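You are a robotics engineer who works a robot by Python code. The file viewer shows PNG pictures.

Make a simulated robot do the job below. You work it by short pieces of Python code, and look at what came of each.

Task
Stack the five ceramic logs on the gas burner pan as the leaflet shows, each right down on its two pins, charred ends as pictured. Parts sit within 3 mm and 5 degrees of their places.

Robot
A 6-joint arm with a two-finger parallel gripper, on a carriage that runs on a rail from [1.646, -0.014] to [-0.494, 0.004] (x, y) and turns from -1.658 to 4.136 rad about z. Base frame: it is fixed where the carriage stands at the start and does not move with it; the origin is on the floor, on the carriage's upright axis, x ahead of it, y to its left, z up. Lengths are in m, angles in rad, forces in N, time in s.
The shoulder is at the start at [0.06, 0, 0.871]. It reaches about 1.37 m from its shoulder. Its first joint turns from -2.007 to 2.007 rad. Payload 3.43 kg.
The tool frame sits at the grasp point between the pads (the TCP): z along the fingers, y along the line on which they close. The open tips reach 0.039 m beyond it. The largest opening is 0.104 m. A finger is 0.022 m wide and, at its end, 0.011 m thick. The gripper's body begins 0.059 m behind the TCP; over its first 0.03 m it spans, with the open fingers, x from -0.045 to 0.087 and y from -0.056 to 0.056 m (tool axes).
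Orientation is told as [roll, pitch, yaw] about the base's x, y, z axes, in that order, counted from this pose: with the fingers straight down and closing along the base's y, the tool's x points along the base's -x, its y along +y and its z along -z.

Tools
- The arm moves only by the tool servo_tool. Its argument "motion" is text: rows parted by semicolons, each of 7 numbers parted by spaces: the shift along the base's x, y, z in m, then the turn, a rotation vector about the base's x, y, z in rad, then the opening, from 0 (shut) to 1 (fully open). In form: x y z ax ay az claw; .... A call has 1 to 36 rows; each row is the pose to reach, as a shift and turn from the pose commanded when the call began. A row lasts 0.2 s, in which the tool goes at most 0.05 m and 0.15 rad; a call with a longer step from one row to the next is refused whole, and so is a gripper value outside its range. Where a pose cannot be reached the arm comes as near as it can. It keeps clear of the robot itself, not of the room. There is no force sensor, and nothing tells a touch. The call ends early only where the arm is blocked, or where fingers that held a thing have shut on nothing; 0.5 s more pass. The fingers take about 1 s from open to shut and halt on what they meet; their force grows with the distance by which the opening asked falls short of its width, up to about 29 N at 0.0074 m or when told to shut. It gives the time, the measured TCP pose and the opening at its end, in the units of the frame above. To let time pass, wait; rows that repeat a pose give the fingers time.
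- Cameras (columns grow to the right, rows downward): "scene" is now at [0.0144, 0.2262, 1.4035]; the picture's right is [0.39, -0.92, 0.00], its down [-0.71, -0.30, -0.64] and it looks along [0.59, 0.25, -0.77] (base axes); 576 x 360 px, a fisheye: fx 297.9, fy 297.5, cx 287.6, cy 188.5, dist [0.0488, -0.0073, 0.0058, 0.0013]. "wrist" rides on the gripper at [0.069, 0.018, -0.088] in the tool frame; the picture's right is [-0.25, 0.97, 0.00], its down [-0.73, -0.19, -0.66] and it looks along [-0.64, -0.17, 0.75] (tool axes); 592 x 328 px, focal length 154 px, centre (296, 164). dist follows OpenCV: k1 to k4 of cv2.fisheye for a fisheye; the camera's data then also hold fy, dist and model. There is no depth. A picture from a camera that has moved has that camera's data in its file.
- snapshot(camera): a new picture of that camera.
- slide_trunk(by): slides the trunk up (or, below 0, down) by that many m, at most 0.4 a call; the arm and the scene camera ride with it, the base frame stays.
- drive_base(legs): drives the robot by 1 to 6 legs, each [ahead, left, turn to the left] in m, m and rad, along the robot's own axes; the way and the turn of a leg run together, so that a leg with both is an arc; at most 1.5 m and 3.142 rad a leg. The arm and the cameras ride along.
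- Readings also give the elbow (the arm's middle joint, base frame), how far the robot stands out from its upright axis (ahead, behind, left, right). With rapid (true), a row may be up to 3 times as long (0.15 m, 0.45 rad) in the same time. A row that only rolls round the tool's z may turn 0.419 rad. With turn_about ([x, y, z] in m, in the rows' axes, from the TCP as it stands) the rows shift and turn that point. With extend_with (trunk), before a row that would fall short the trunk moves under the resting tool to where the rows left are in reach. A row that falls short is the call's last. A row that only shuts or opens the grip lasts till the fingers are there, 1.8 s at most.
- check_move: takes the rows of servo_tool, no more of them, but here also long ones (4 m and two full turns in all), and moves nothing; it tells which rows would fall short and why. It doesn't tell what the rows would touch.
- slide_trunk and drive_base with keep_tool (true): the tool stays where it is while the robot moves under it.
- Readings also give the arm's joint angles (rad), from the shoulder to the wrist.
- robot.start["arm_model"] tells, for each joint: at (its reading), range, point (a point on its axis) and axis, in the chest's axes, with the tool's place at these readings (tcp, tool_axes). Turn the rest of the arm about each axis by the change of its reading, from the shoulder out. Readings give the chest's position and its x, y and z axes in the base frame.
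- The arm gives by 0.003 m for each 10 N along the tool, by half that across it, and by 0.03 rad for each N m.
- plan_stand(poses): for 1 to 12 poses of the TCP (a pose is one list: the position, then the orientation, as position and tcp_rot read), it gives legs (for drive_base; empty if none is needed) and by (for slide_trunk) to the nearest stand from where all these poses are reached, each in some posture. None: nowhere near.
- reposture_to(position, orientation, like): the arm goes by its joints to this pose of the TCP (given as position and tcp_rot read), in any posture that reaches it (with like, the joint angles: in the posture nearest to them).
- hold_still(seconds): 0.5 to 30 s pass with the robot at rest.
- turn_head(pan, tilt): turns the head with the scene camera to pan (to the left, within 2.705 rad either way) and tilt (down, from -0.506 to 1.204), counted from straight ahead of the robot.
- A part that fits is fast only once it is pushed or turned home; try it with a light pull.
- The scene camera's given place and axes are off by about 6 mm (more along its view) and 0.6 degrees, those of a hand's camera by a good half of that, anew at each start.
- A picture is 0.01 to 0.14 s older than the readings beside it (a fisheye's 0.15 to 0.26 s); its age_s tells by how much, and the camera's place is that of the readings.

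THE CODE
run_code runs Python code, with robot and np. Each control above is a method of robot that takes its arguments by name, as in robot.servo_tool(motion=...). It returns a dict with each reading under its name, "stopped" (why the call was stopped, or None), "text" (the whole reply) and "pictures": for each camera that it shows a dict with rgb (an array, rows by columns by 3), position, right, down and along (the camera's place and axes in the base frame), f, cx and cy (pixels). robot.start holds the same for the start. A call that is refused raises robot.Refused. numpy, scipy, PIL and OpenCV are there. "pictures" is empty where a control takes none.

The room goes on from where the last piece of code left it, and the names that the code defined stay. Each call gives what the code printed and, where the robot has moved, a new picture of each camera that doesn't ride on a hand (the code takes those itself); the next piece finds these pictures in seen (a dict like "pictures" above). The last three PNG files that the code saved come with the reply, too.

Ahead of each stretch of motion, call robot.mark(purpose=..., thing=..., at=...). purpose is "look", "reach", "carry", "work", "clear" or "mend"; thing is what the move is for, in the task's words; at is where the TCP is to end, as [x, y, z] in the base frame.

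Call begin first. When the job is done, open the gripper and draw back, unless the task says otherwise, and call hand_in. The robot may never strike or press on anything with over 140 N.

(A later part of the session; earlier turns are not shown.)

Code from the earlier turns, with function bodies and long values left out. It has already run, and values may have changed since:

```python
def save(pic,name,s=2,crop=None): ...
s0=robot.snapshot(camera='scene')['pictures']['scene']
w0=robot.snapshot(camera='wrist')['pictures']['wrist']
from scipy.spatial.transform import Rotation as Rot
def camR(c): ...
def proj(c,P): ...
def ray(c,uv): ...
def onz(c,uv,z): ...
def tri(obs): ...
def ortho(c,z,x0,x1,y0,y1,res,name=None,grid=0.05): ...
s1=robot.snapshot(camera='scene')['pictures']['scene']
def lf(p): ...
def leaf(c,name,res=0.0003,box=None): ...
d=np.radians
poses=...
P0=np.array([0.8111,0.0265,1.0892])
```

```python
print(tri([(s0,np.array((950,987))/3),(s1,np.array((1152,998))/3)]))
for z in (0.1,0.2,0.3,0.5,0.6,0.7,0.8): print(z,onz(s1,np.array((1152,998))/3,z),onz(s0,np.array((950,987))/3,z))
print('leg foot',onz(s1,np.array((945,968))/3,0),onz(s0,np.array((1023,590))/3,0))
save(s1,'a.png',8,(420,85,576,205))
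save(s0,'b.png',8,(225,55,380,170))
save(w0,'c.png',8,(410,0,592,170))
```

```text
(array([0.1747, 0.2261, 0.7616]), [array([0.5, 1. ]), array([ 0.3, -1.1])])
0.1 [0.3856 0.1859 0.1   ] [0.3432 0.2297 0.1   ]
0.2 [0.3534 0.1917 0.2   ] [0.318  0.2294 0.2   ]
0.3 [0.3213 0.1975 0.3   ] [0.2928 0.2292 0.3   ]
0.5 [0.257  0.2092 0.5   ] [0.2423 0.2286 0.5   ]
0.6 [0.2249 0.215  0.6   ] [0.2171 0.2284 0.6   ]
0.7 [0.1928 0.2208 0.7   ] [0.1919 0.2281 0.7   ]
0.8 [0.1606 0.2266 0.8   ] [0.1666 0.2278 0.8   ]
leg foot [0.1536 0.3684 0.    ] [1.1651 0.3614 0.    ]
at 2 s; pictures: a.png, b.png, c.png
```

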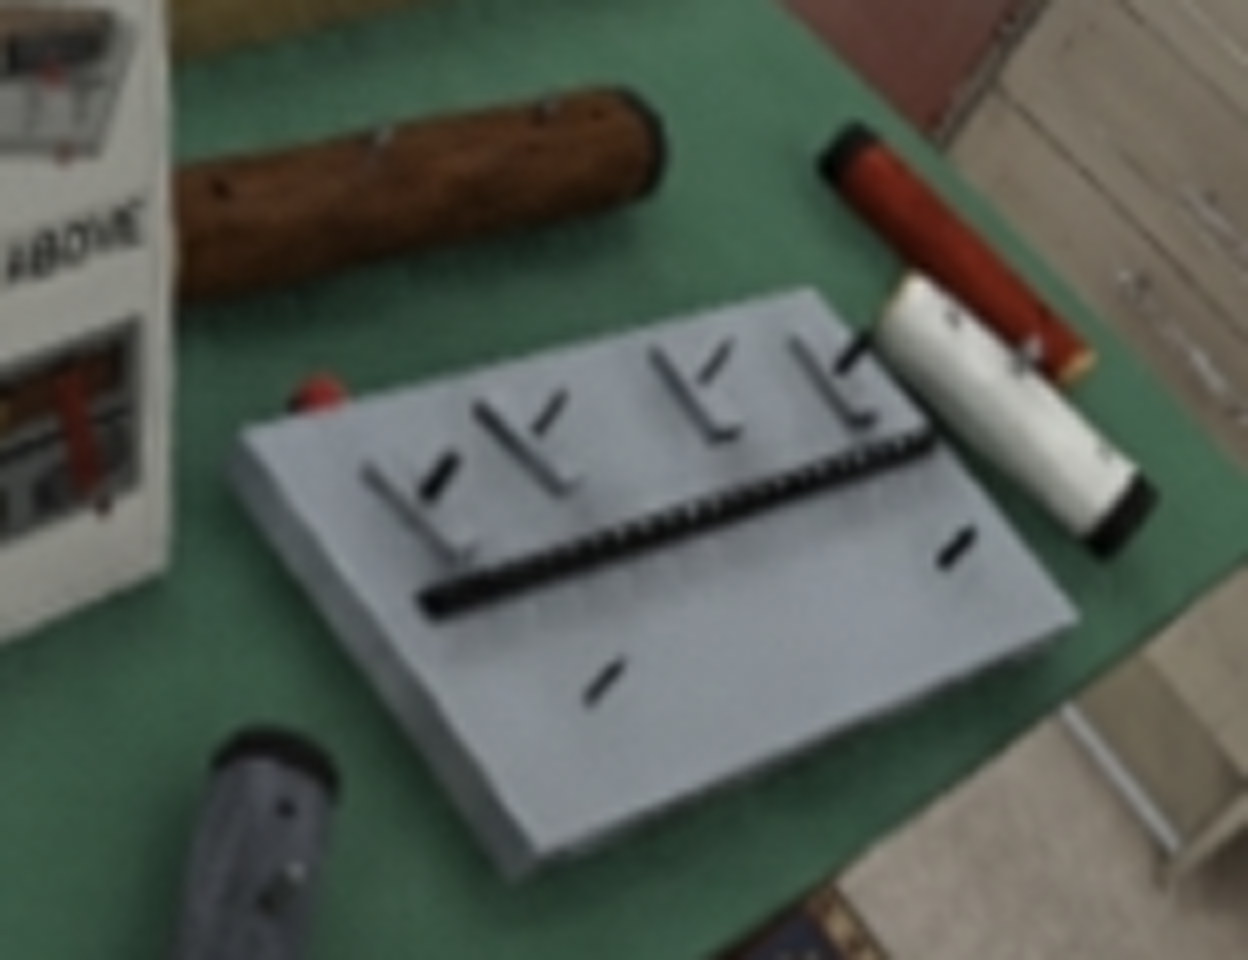

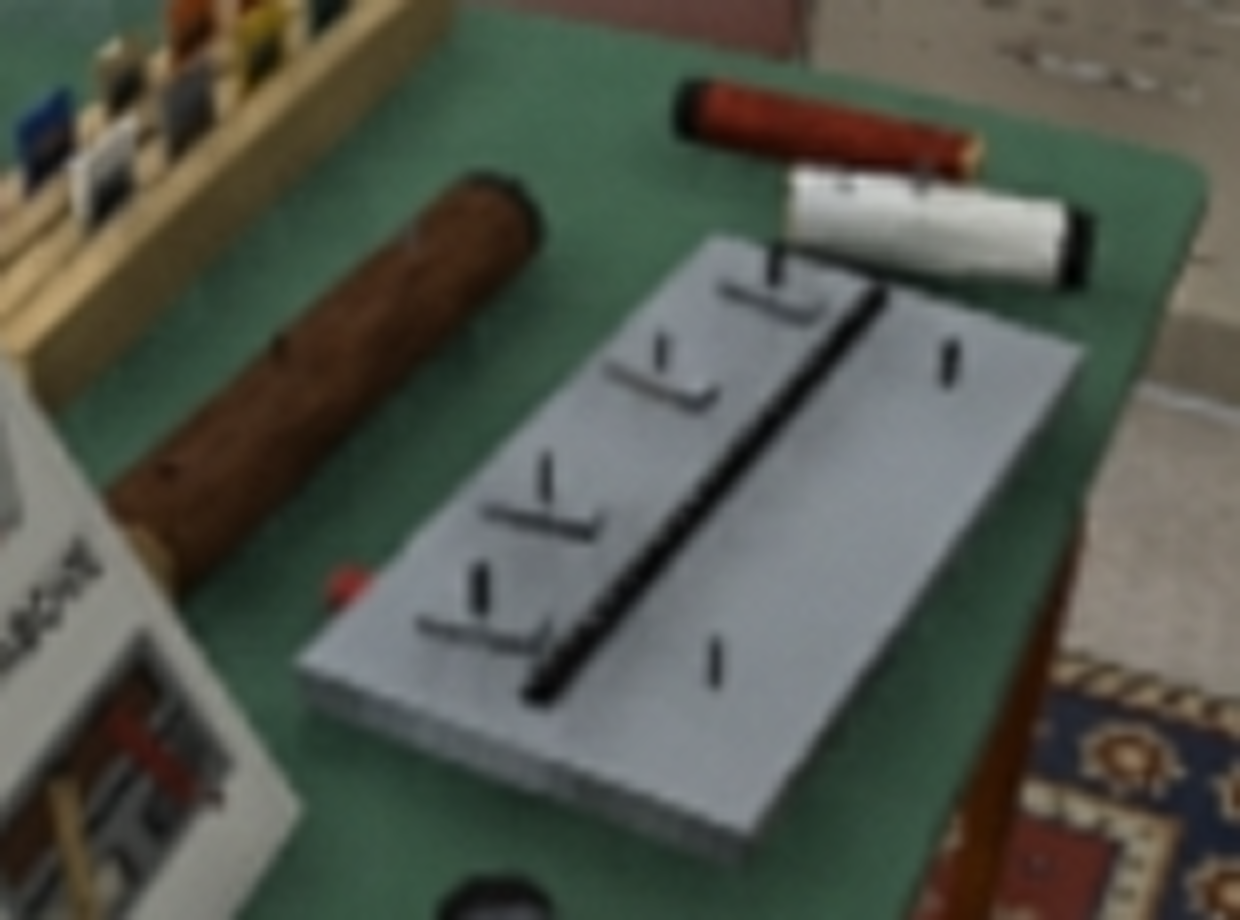

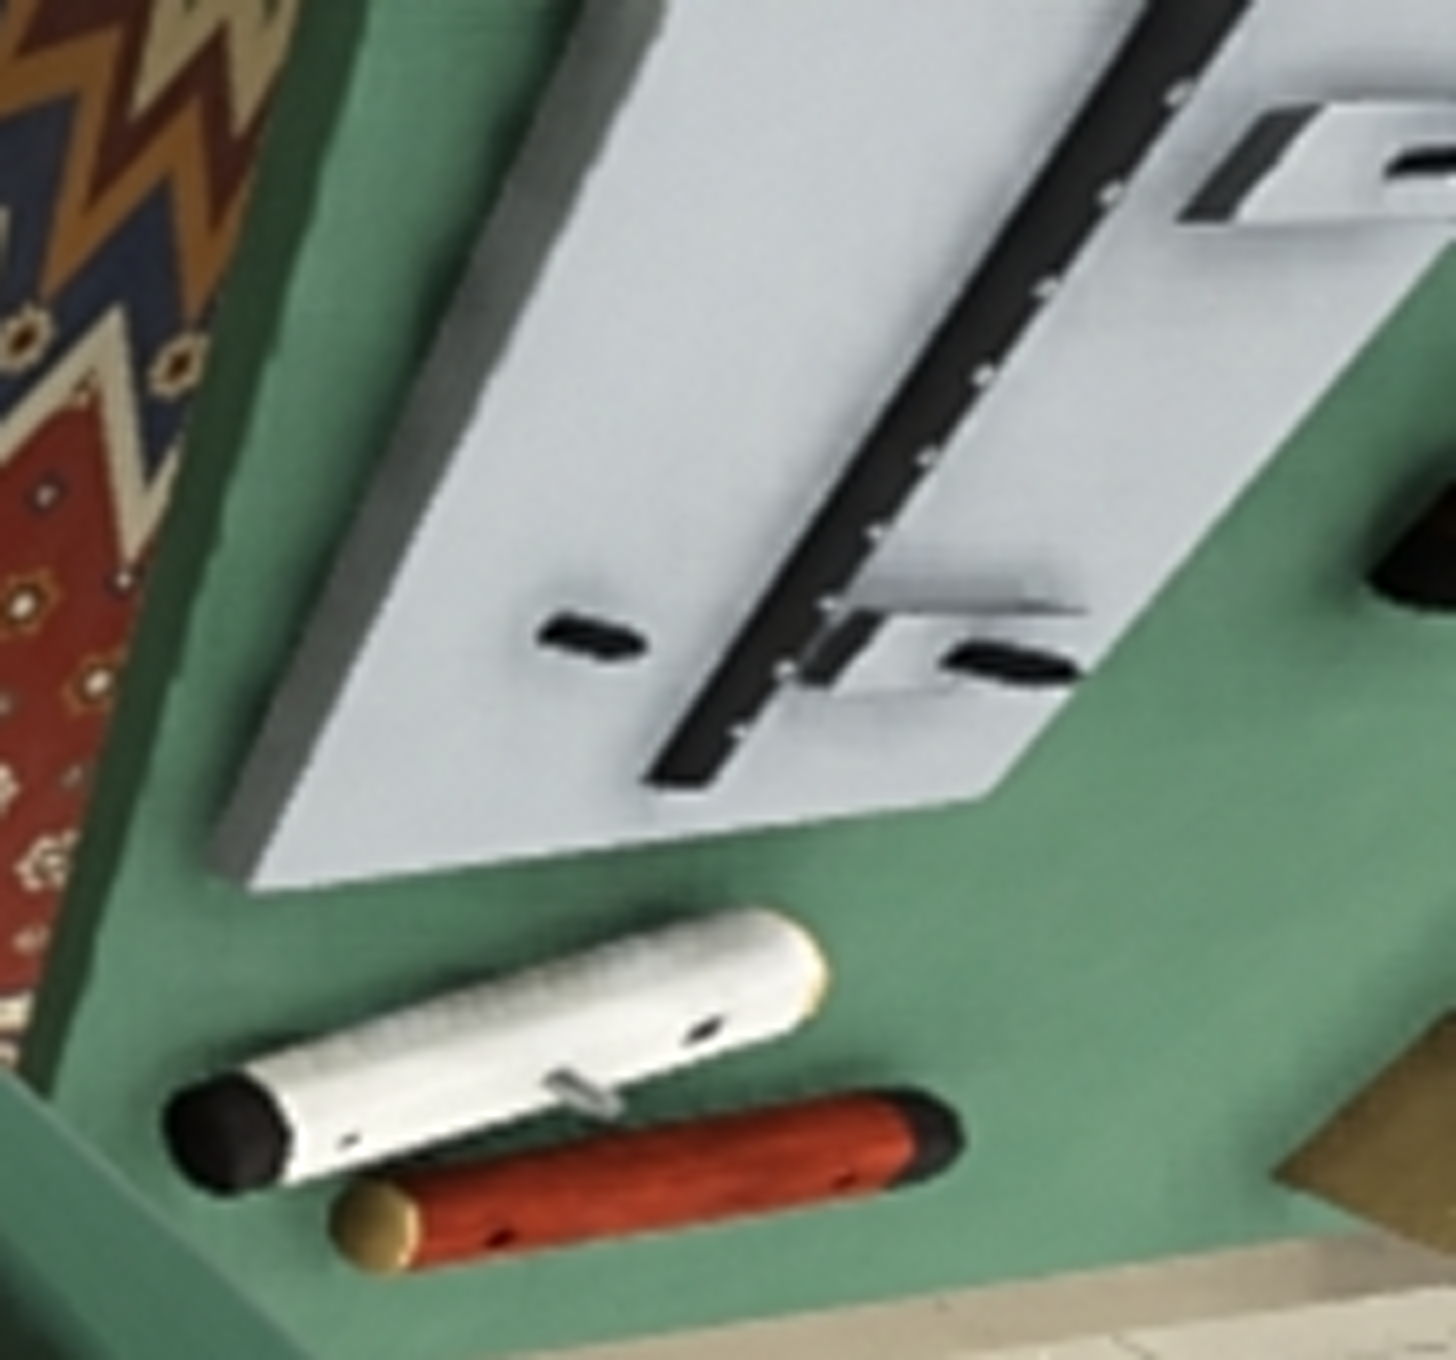

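```python
robot.mark(purpose='reach',thing='brown rear log',at=[0.80,0.64,0.85])
r=robot.slide_trunk(by=0.1,keep_tool=True)
print(r['text'])
P0=np.array(r['position'])
for rad,z in [(0.75,0.85)]:
    for sg in (1,-1):
        rows=[]
        for a in np.arange(0,1.01,0.05):
            P=np.array([0.06+rad*np.cos(a),sg*rad*np.sin(a),z])-P0
            rows.append('%.4f %.4f %.4f 0 0 0 1'%tuple(P))
        t=robot.check_move(motion=';'.join(rows))['text']
        print(rad,z,sg,t)
```

```text
time_s: 3.7
position: [0.8112, 0.0265, 1.0888]
tcp_rot: [0.001, -0.001, 0.0]
finger_gap: 0.1039
joint angles: [-0.037, 0.49, 0.0, 1.766, 0.0, 0.883, 0.037]
elbow: [0.4265, 0.0164, 1.5598]
trunk travel left (down, up): [-0.586, 0.404]
robot x, y, heading: [-0.0032, 0.0018, 0.002]
stands out: [1.877, 0.726, 0.341, 0.247]
chest position: [-0.0006, 0.0009, 0.9727]
chest axes: [[1.0, 0.0, 0.0], [0.0, 1.0, 0.0], [0.0, 0.0, 1.0]]
head pan, tilt: [1.15, 1.0]
0.75 0.85 1 would fall short: row 9, 10, 11, 12, 13, 14, 15, 16, 17, 18, 19, 20, 21 (row 9: the arm would meet the robot's body; short by 0.023 m and 0.0 rad; no clear posture reaches the last pose from here; with extend_with the robot looks for a place from which the rows are in reach)
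0.75 0.85 -1 would fall short: row 9, 10, 11, 12, 13, 14, 15, 16, 17, 18, 19, 20, 21 (row 9: the arm would meet the robot's body; short by 0.022 m and 0.0 rad; no clear posture reaches the last pose from here; with extend_with the robot looks for a place from which the rows are in reach)
at 4 s; pictures: scene
```

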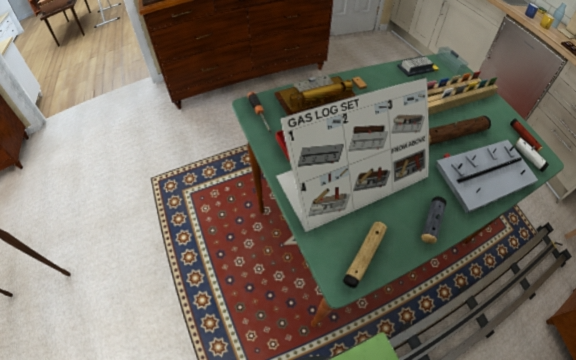

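```python
s2=seen['scene']
robot.mark(purpose='reach',thing='brown rear log',at=[0.80,0.64,0.85])
r=robot.drive_base(legs=[[0.27,-0.0023,0.0],[0,0,0.66]])
print(r['text'])
s3=robot.snapshot(camera='scene')['pictures']['scene']
W={'w0':w0}; S={'s0':s0,'s1':s1,'s2':s2,'s3':s3}
w0['tcp']=np.array(robot.start['position']); w0['rot']=np.array(robot.start['tcp_rot']); w0['gap']=0.1039
cur=r
def wsnap(name,s=3):
    q=robot.snapshot(camera='wrist'); c=q['pictures']['wrist']
    src=q if 'position' in q else cur
    c['tcp']=np.array(src['position']); c['rot']=np.array(src['tcp_rot']); c['gap']=src['finger_gap']
    W[name]=c
    if s: save(c,name+'.png',s,(0,0,592,260))
    return c
wsnap('w1'); save(s3,'s3.png',3)
print(robot.snapshot(camera='wrist').keys())
```

```text
time_s: 7.5
position: [0.9049, 0.5063, 1.0888]
tcp_rot: [-0.002, 0.0, 0.647]
finger_gap: 0.1039
joint angles: [-0.037, 0.49, 0.0, 1.766, -0.002, 0.885, 0.037]
elbow: [0.6024, 0.2612, 1.5578]
trunk travel left (down, up): [-0.587, 0.403]
robot x, y, heading: [0.2673, -0.0034, 0.646]
stands out: [1.355, 0.873, 0.713, 1.082]
chest position: [0.2726, -0.0029, 0.9722]
chest axes: [[0.7991, 0.6012, -0.0001], [-0.6012, 0.7991, 0.0], [0.0, 0.0, 1.0]]
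head pan, tilt: [1.15, 1.0]
dict_keys(['stopped', 'text', 'taken', 'pictures'])
at 8 s; pictures: scene, w1.png, s3.png
```

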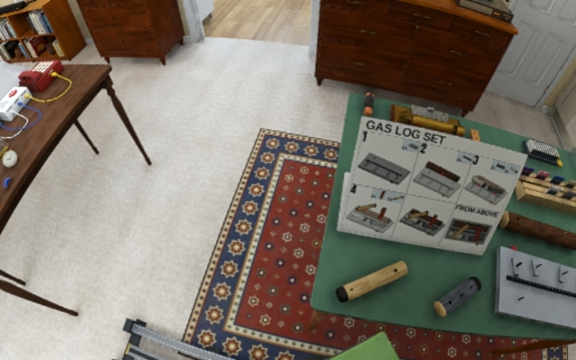

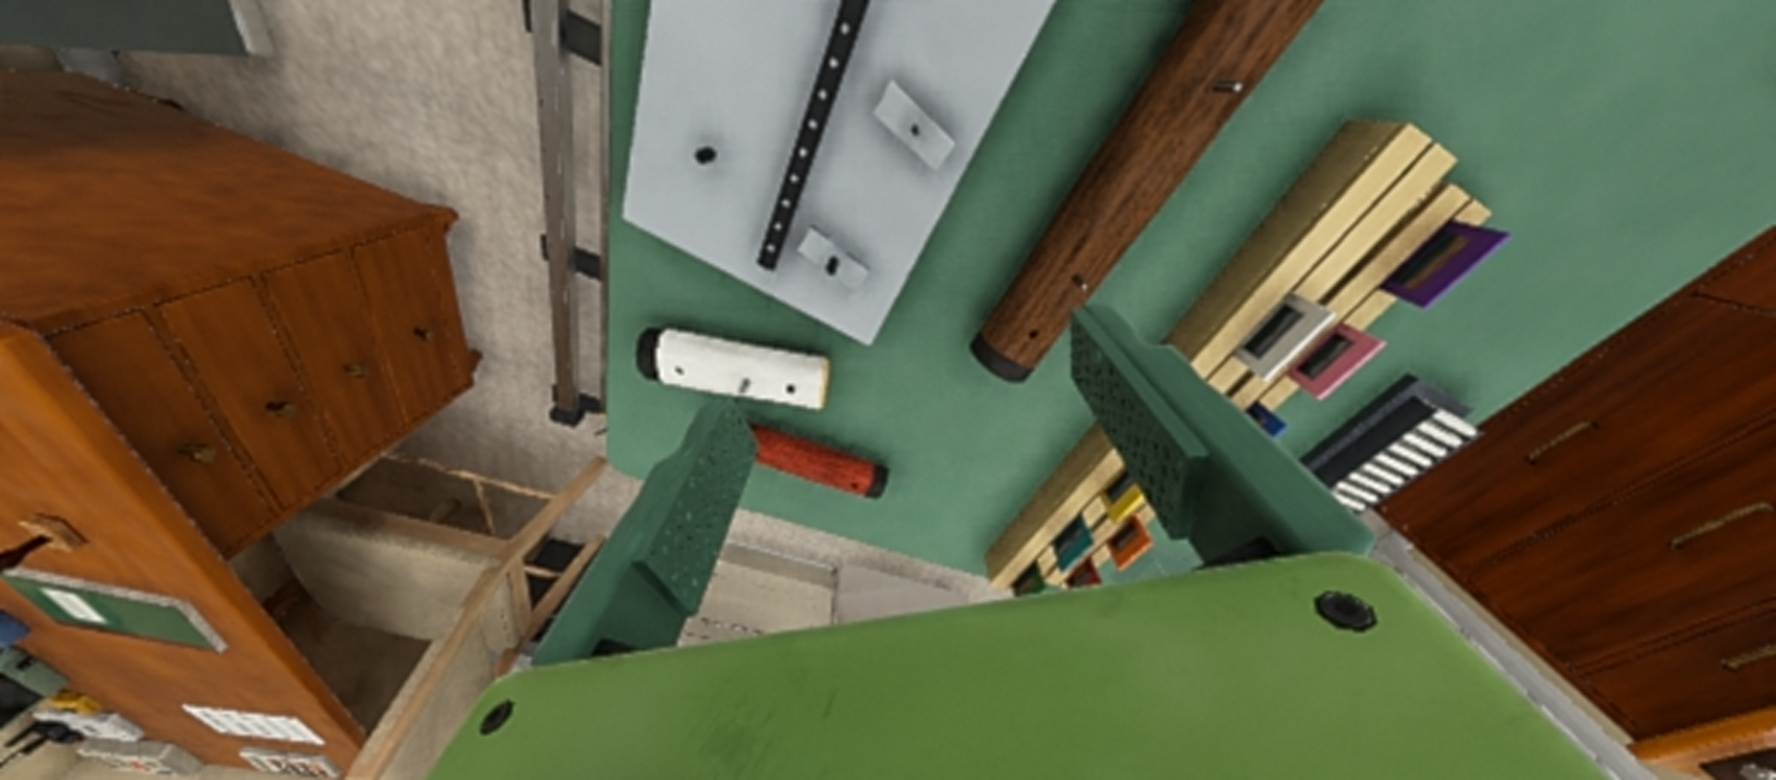

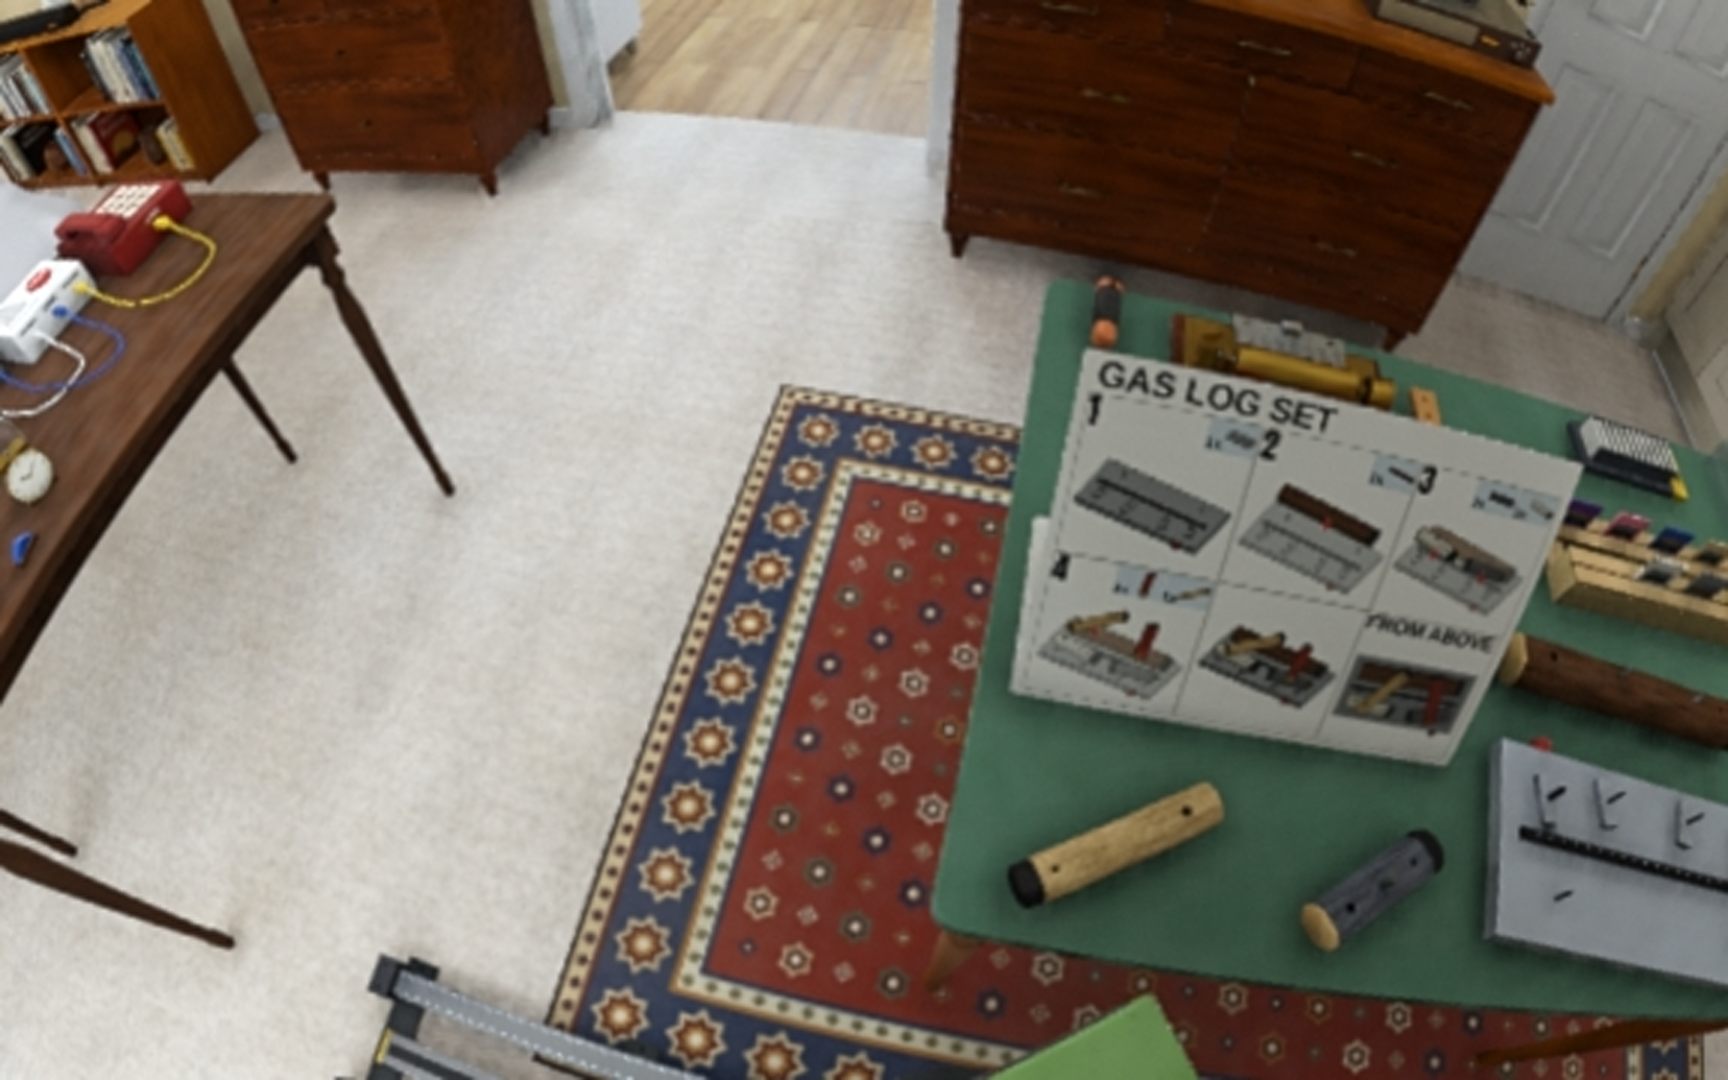

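```python
robot.mark(purpose='look',thing='burner pan',at=[0.905,0.506,1.089])
r=robot.turn_head(pan=-0.1,tilt=0.8); cur=r
s4=robot.snapshot(camera='scene')['pictures']['scene']; S['s4']=s4
print({k:v for k,v in s4.items() if k!='rgb'})
print({k:v for k,v in W['w1'].items() if k!='rgb'})
save(s4,'s4.png',6,(190,70,400,250))
leaf(s3,'l3.png')
ortho(W['w1'],0.84,0.65,1.2,0.3,0.75,0.0004,'o.png');
```

```text
{'position': array([0.1798, 0.1607, 1.5104]), 'right': array([ 0.5186, -0.855 ,  0.    ]), 'down': array([-0.612 , -0.3712, -0.6983]), 'along': array([ 0.5971,  0.3622, -0.7158]), 'f': 297.9, 'cx': 287.6, 'cy': 188.5, 'fy': 297.5, 'dist': array([ 0.0488, -0.0073,  0.0058,  0.0013]), 'model': 'fisheye', 'age_s': 0.252}
{'position': array([0.8379, 0.4782, 1.1758]), 'right': array([-0.3783,  0.9257, -0.0006]), 'down': array([0.6978, 0.2857, 0.6568]), 'along': array([ 0.6082,  0.2481, -0.754 ]), 'f': 153.9, 'cx': 296.0, 'cy': 164.0, 'age_s': 0.015, 'tcp': array([0.9049, 0.5063, 1.0888]), 'rot': array([-0.002,  0.   ,  0.647]), 'gap': 0.1039}
at 9 s; pictures: scene, s4.png, l3.png, o.png
```

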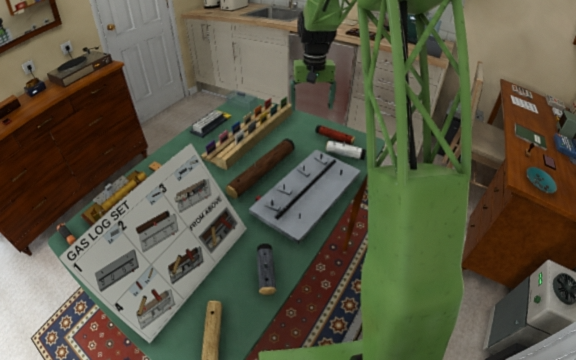

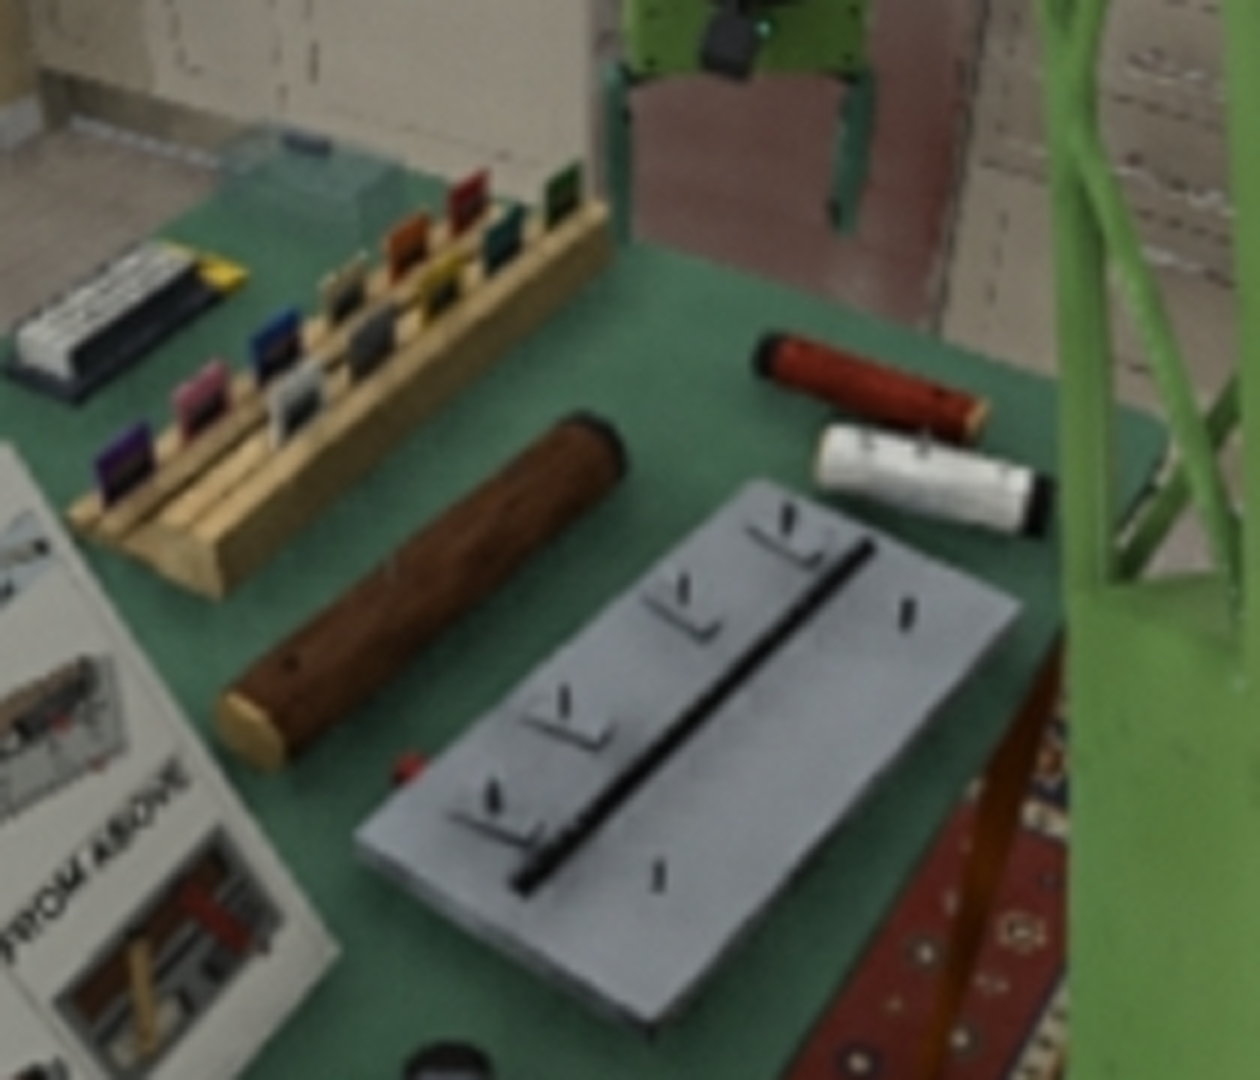

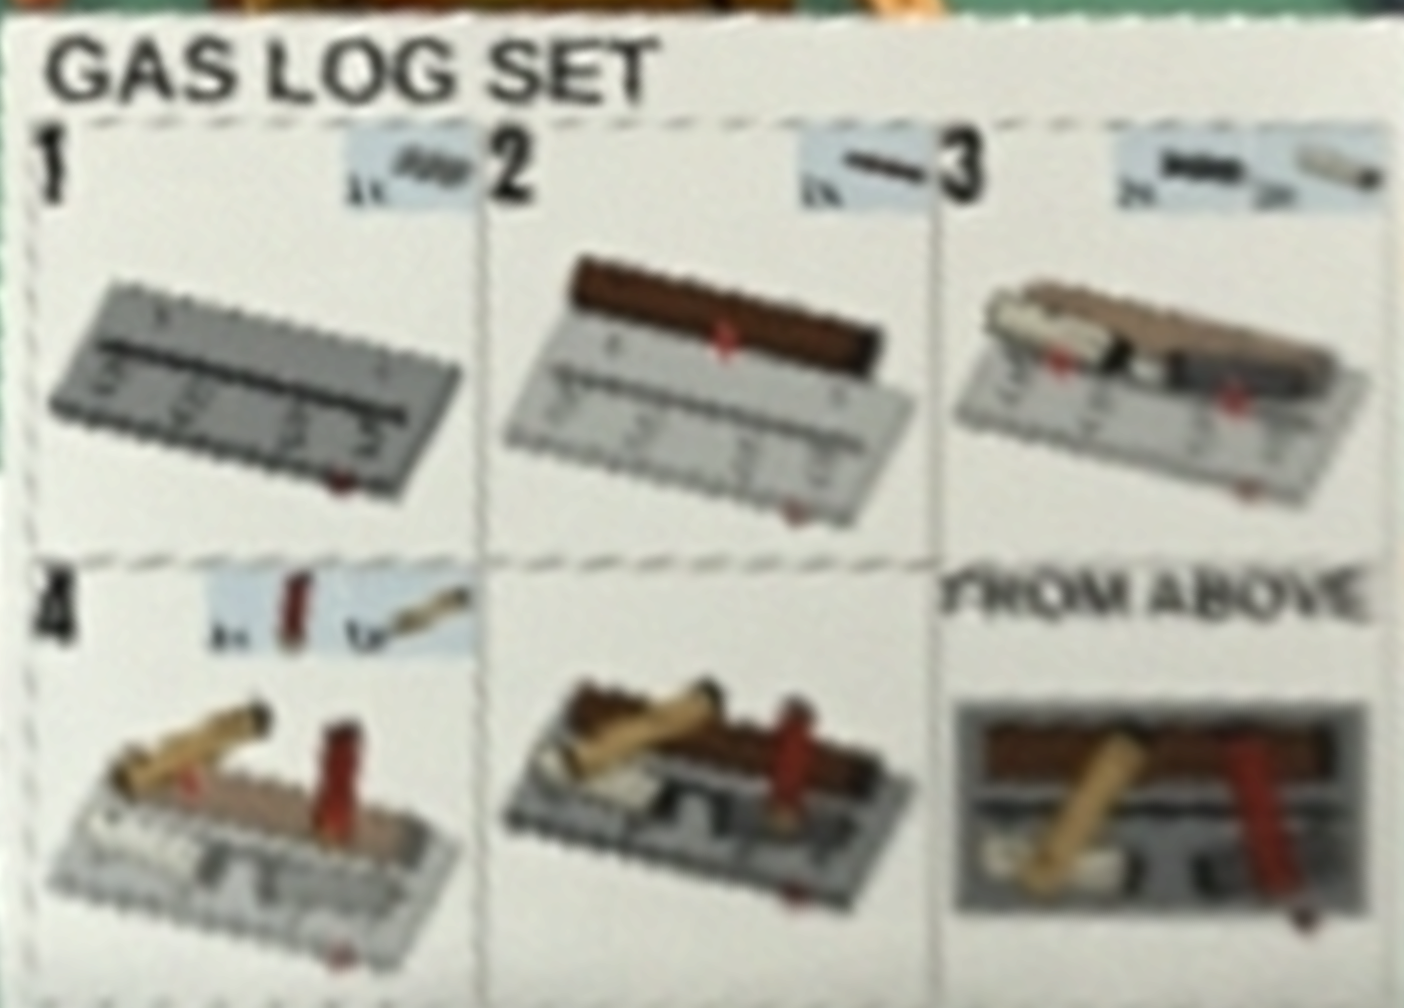

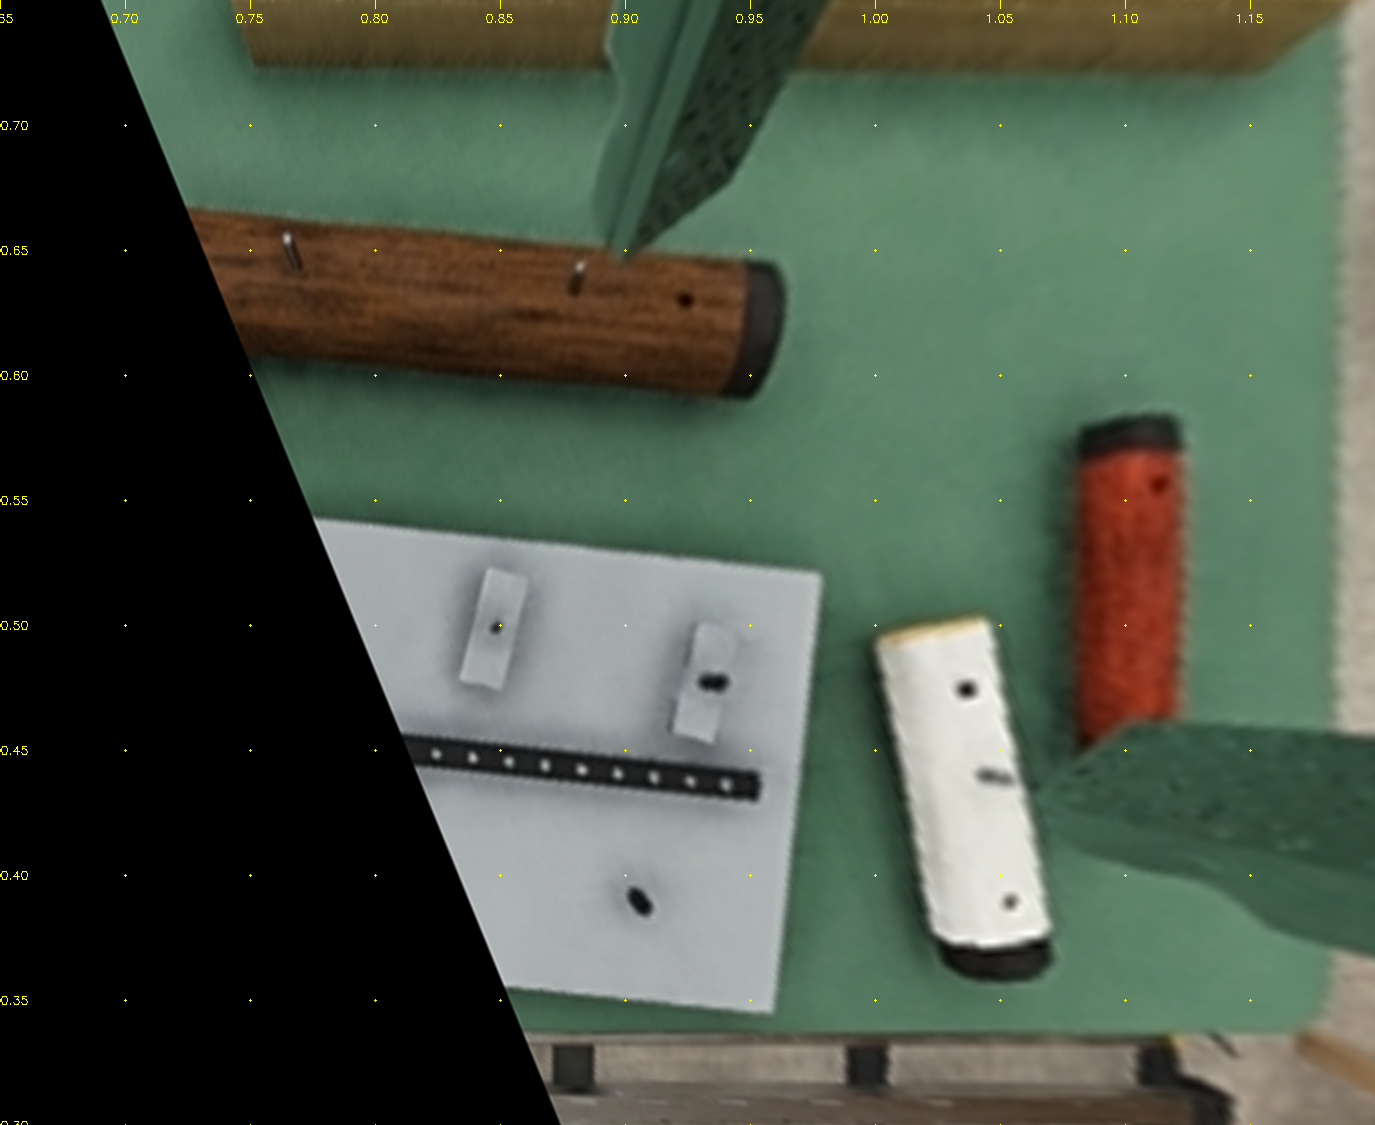

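```python
print('thick hole',tri([(s4,np.array((190+291/6,70+663/6))),(s3,np.array((1554,657))/3),(s1,(420+220/8,85+188/8)),(s0,(225+168/8,55+468/8))]))
print('thin hole',tri([(W['w1'],np.array((1034,334))/3),(s1,(420+593/8,85+104/8))]))
print(onz(s4,(190+291/6,70+663/6),0.848),onz(W['w1'],np.array((1034,334))/3,0.848))
# hand frame H: identity when fingers down / yaw 0 ; nominal camera mount in H
Rm=camR(w0).T.copy(); tm=np.array([-0.0693,0.0180,0.0878])
def hand(c):
    R=camR(c).T@Rm.T; return np.array(c['position'])-R@tm,R
def now():
    c=robot.snapshot(camera='wrist')['pictures']['wrist']; return hand(c)
def Rz(a): return Rot.from_rotvec([0,0,a]).as_matrix()
def eul(R): return Rot.from_matrix(R).as_euler('xyz')
cmdP,cmdR=now(); cmdG=1.0
def send(path,check=False):
    global cmdP,cmdR,cmdG,cur
    rows=[]; prev=np.zeros(3)
    for P,R,g in path:
        rv=Rot.from_matrix(R@cmdR.T).as_rotvec(); n=np.linalg.norm(rv)
        if n>1 and rv@prev<0: rv=rv*(n-2*np.pi)/n
        prev=rv
        rows.append(' '.join('%.5f'%v for v in np.r_[P-cmdP,rv,g]))
    m=';'.join(rows)
    t=robot.check_move(motion=m)['text']
    if check or 'would fall short: row' in t:
        print('CHECK:',t); 
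        if not check: raise Exception('short')
        return
    cur=robot.servo_tool(motion=m)
    cmdP,cmdR,cmdG=path[-1][0].copy(),path[-1][1].copy(),path[-1][2]
    P,R=now()
    print('stopped',cur['stopped'],'| pos',np.array(cur['position']),'camP',P,'err mm',np.round((P-cmdP)*1000,2),'rot err mrad',np.round(Rot.from_matrix(R@cmdR.T).as_rotvec()*1000,1),'gap',cur['finger_gap'],'q',cur['joint angles'])
    return cur
def seg(P0,y0,g0,P1,y1,g1,v=0.045,w=0.14,n=None):
    P0=np.array(P0,float);P1=np.array(P1,float)
    n=n or int(max(1,np.ceil(max(np.linalg.norm(P1-P0)/v,abs(y1-y0)/w))))
    return [(P0+(P1-P0)*t,Rz(y0+(y1-y0)*t),g0+(g1-g0)*t) for t in np.arange(1,n+1)/n]
print(cmdP,eul(cmdR))
robot.mark(purpose='reach',thing='brown rear log',at=[0.80,0.635,0.845])
send(seg(cmdP,0.647,1,[0.87,0.55,1.035],d(85),1)); wsnap('w2')
send(seg(cmdP,d(85),1,[0.832,0.596,0.98],d(133),1)); wsnap('w3')
send(seg(cmdP,d(133),1,[0.80,0.635,0.935],d(176),1)); wsnap('w4'); S['s5']=robot.snapshot(camera='scene')['pictures']['scene']
```

```text
thick hole (array([0.6894, 0.6557, 0.8354]), [array([0.5, 0.6]), array([ 0.3, -2.1]), array([ 0.6, -0.3]), array([0.7, 1.1])])
thin hole (array([0.9239, 0.6332, 0.8384]), [array([0.9, 0.3]), array([0.3, 0.5])])
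[0.6812 0.6496 0.848 ] [0.9215 0.6265 0.848 ]
[0.9038 0.5057 1.0881] [ 0.0005 -0.0001  0.6446]
stopped None | pos [0.8681 0.5525 1.0375] camP [0.8683 0.5514 1.0365] err mm [-1.75  1.44  1.51] rot err mrad [-4.4 -0.3  2.2] gap 0.1039 q [-0.113, 0.539, 0.0, 1.806, -0.005, 0.798, -0.724]
stopped None | pos [0.8315 0.5956 0.9816] camP [0.831  0.5978 0.9819] err mm [-0.99  1.85  1.87] rot err mrad [-1.1  1.3  6.1] gap 0.1039 q [-0.188, 0.6, 0.0, 1.834, 0.0, 0.709, -1.494]
stopped None | pos [0.8013 0.6357 0.9365] camP [0.7996 0.6368 0.9348] err mm [-0.36  1.84 -0.18] rot err mrad [1.6 4.1 1.4] gap 0.1039 q [-0.251, 0.658, 0.0, 1.84, 0.009, 0.644, -2.182]
at 14 s; pictures: scene, w2.png, w3.png, w4.png
```

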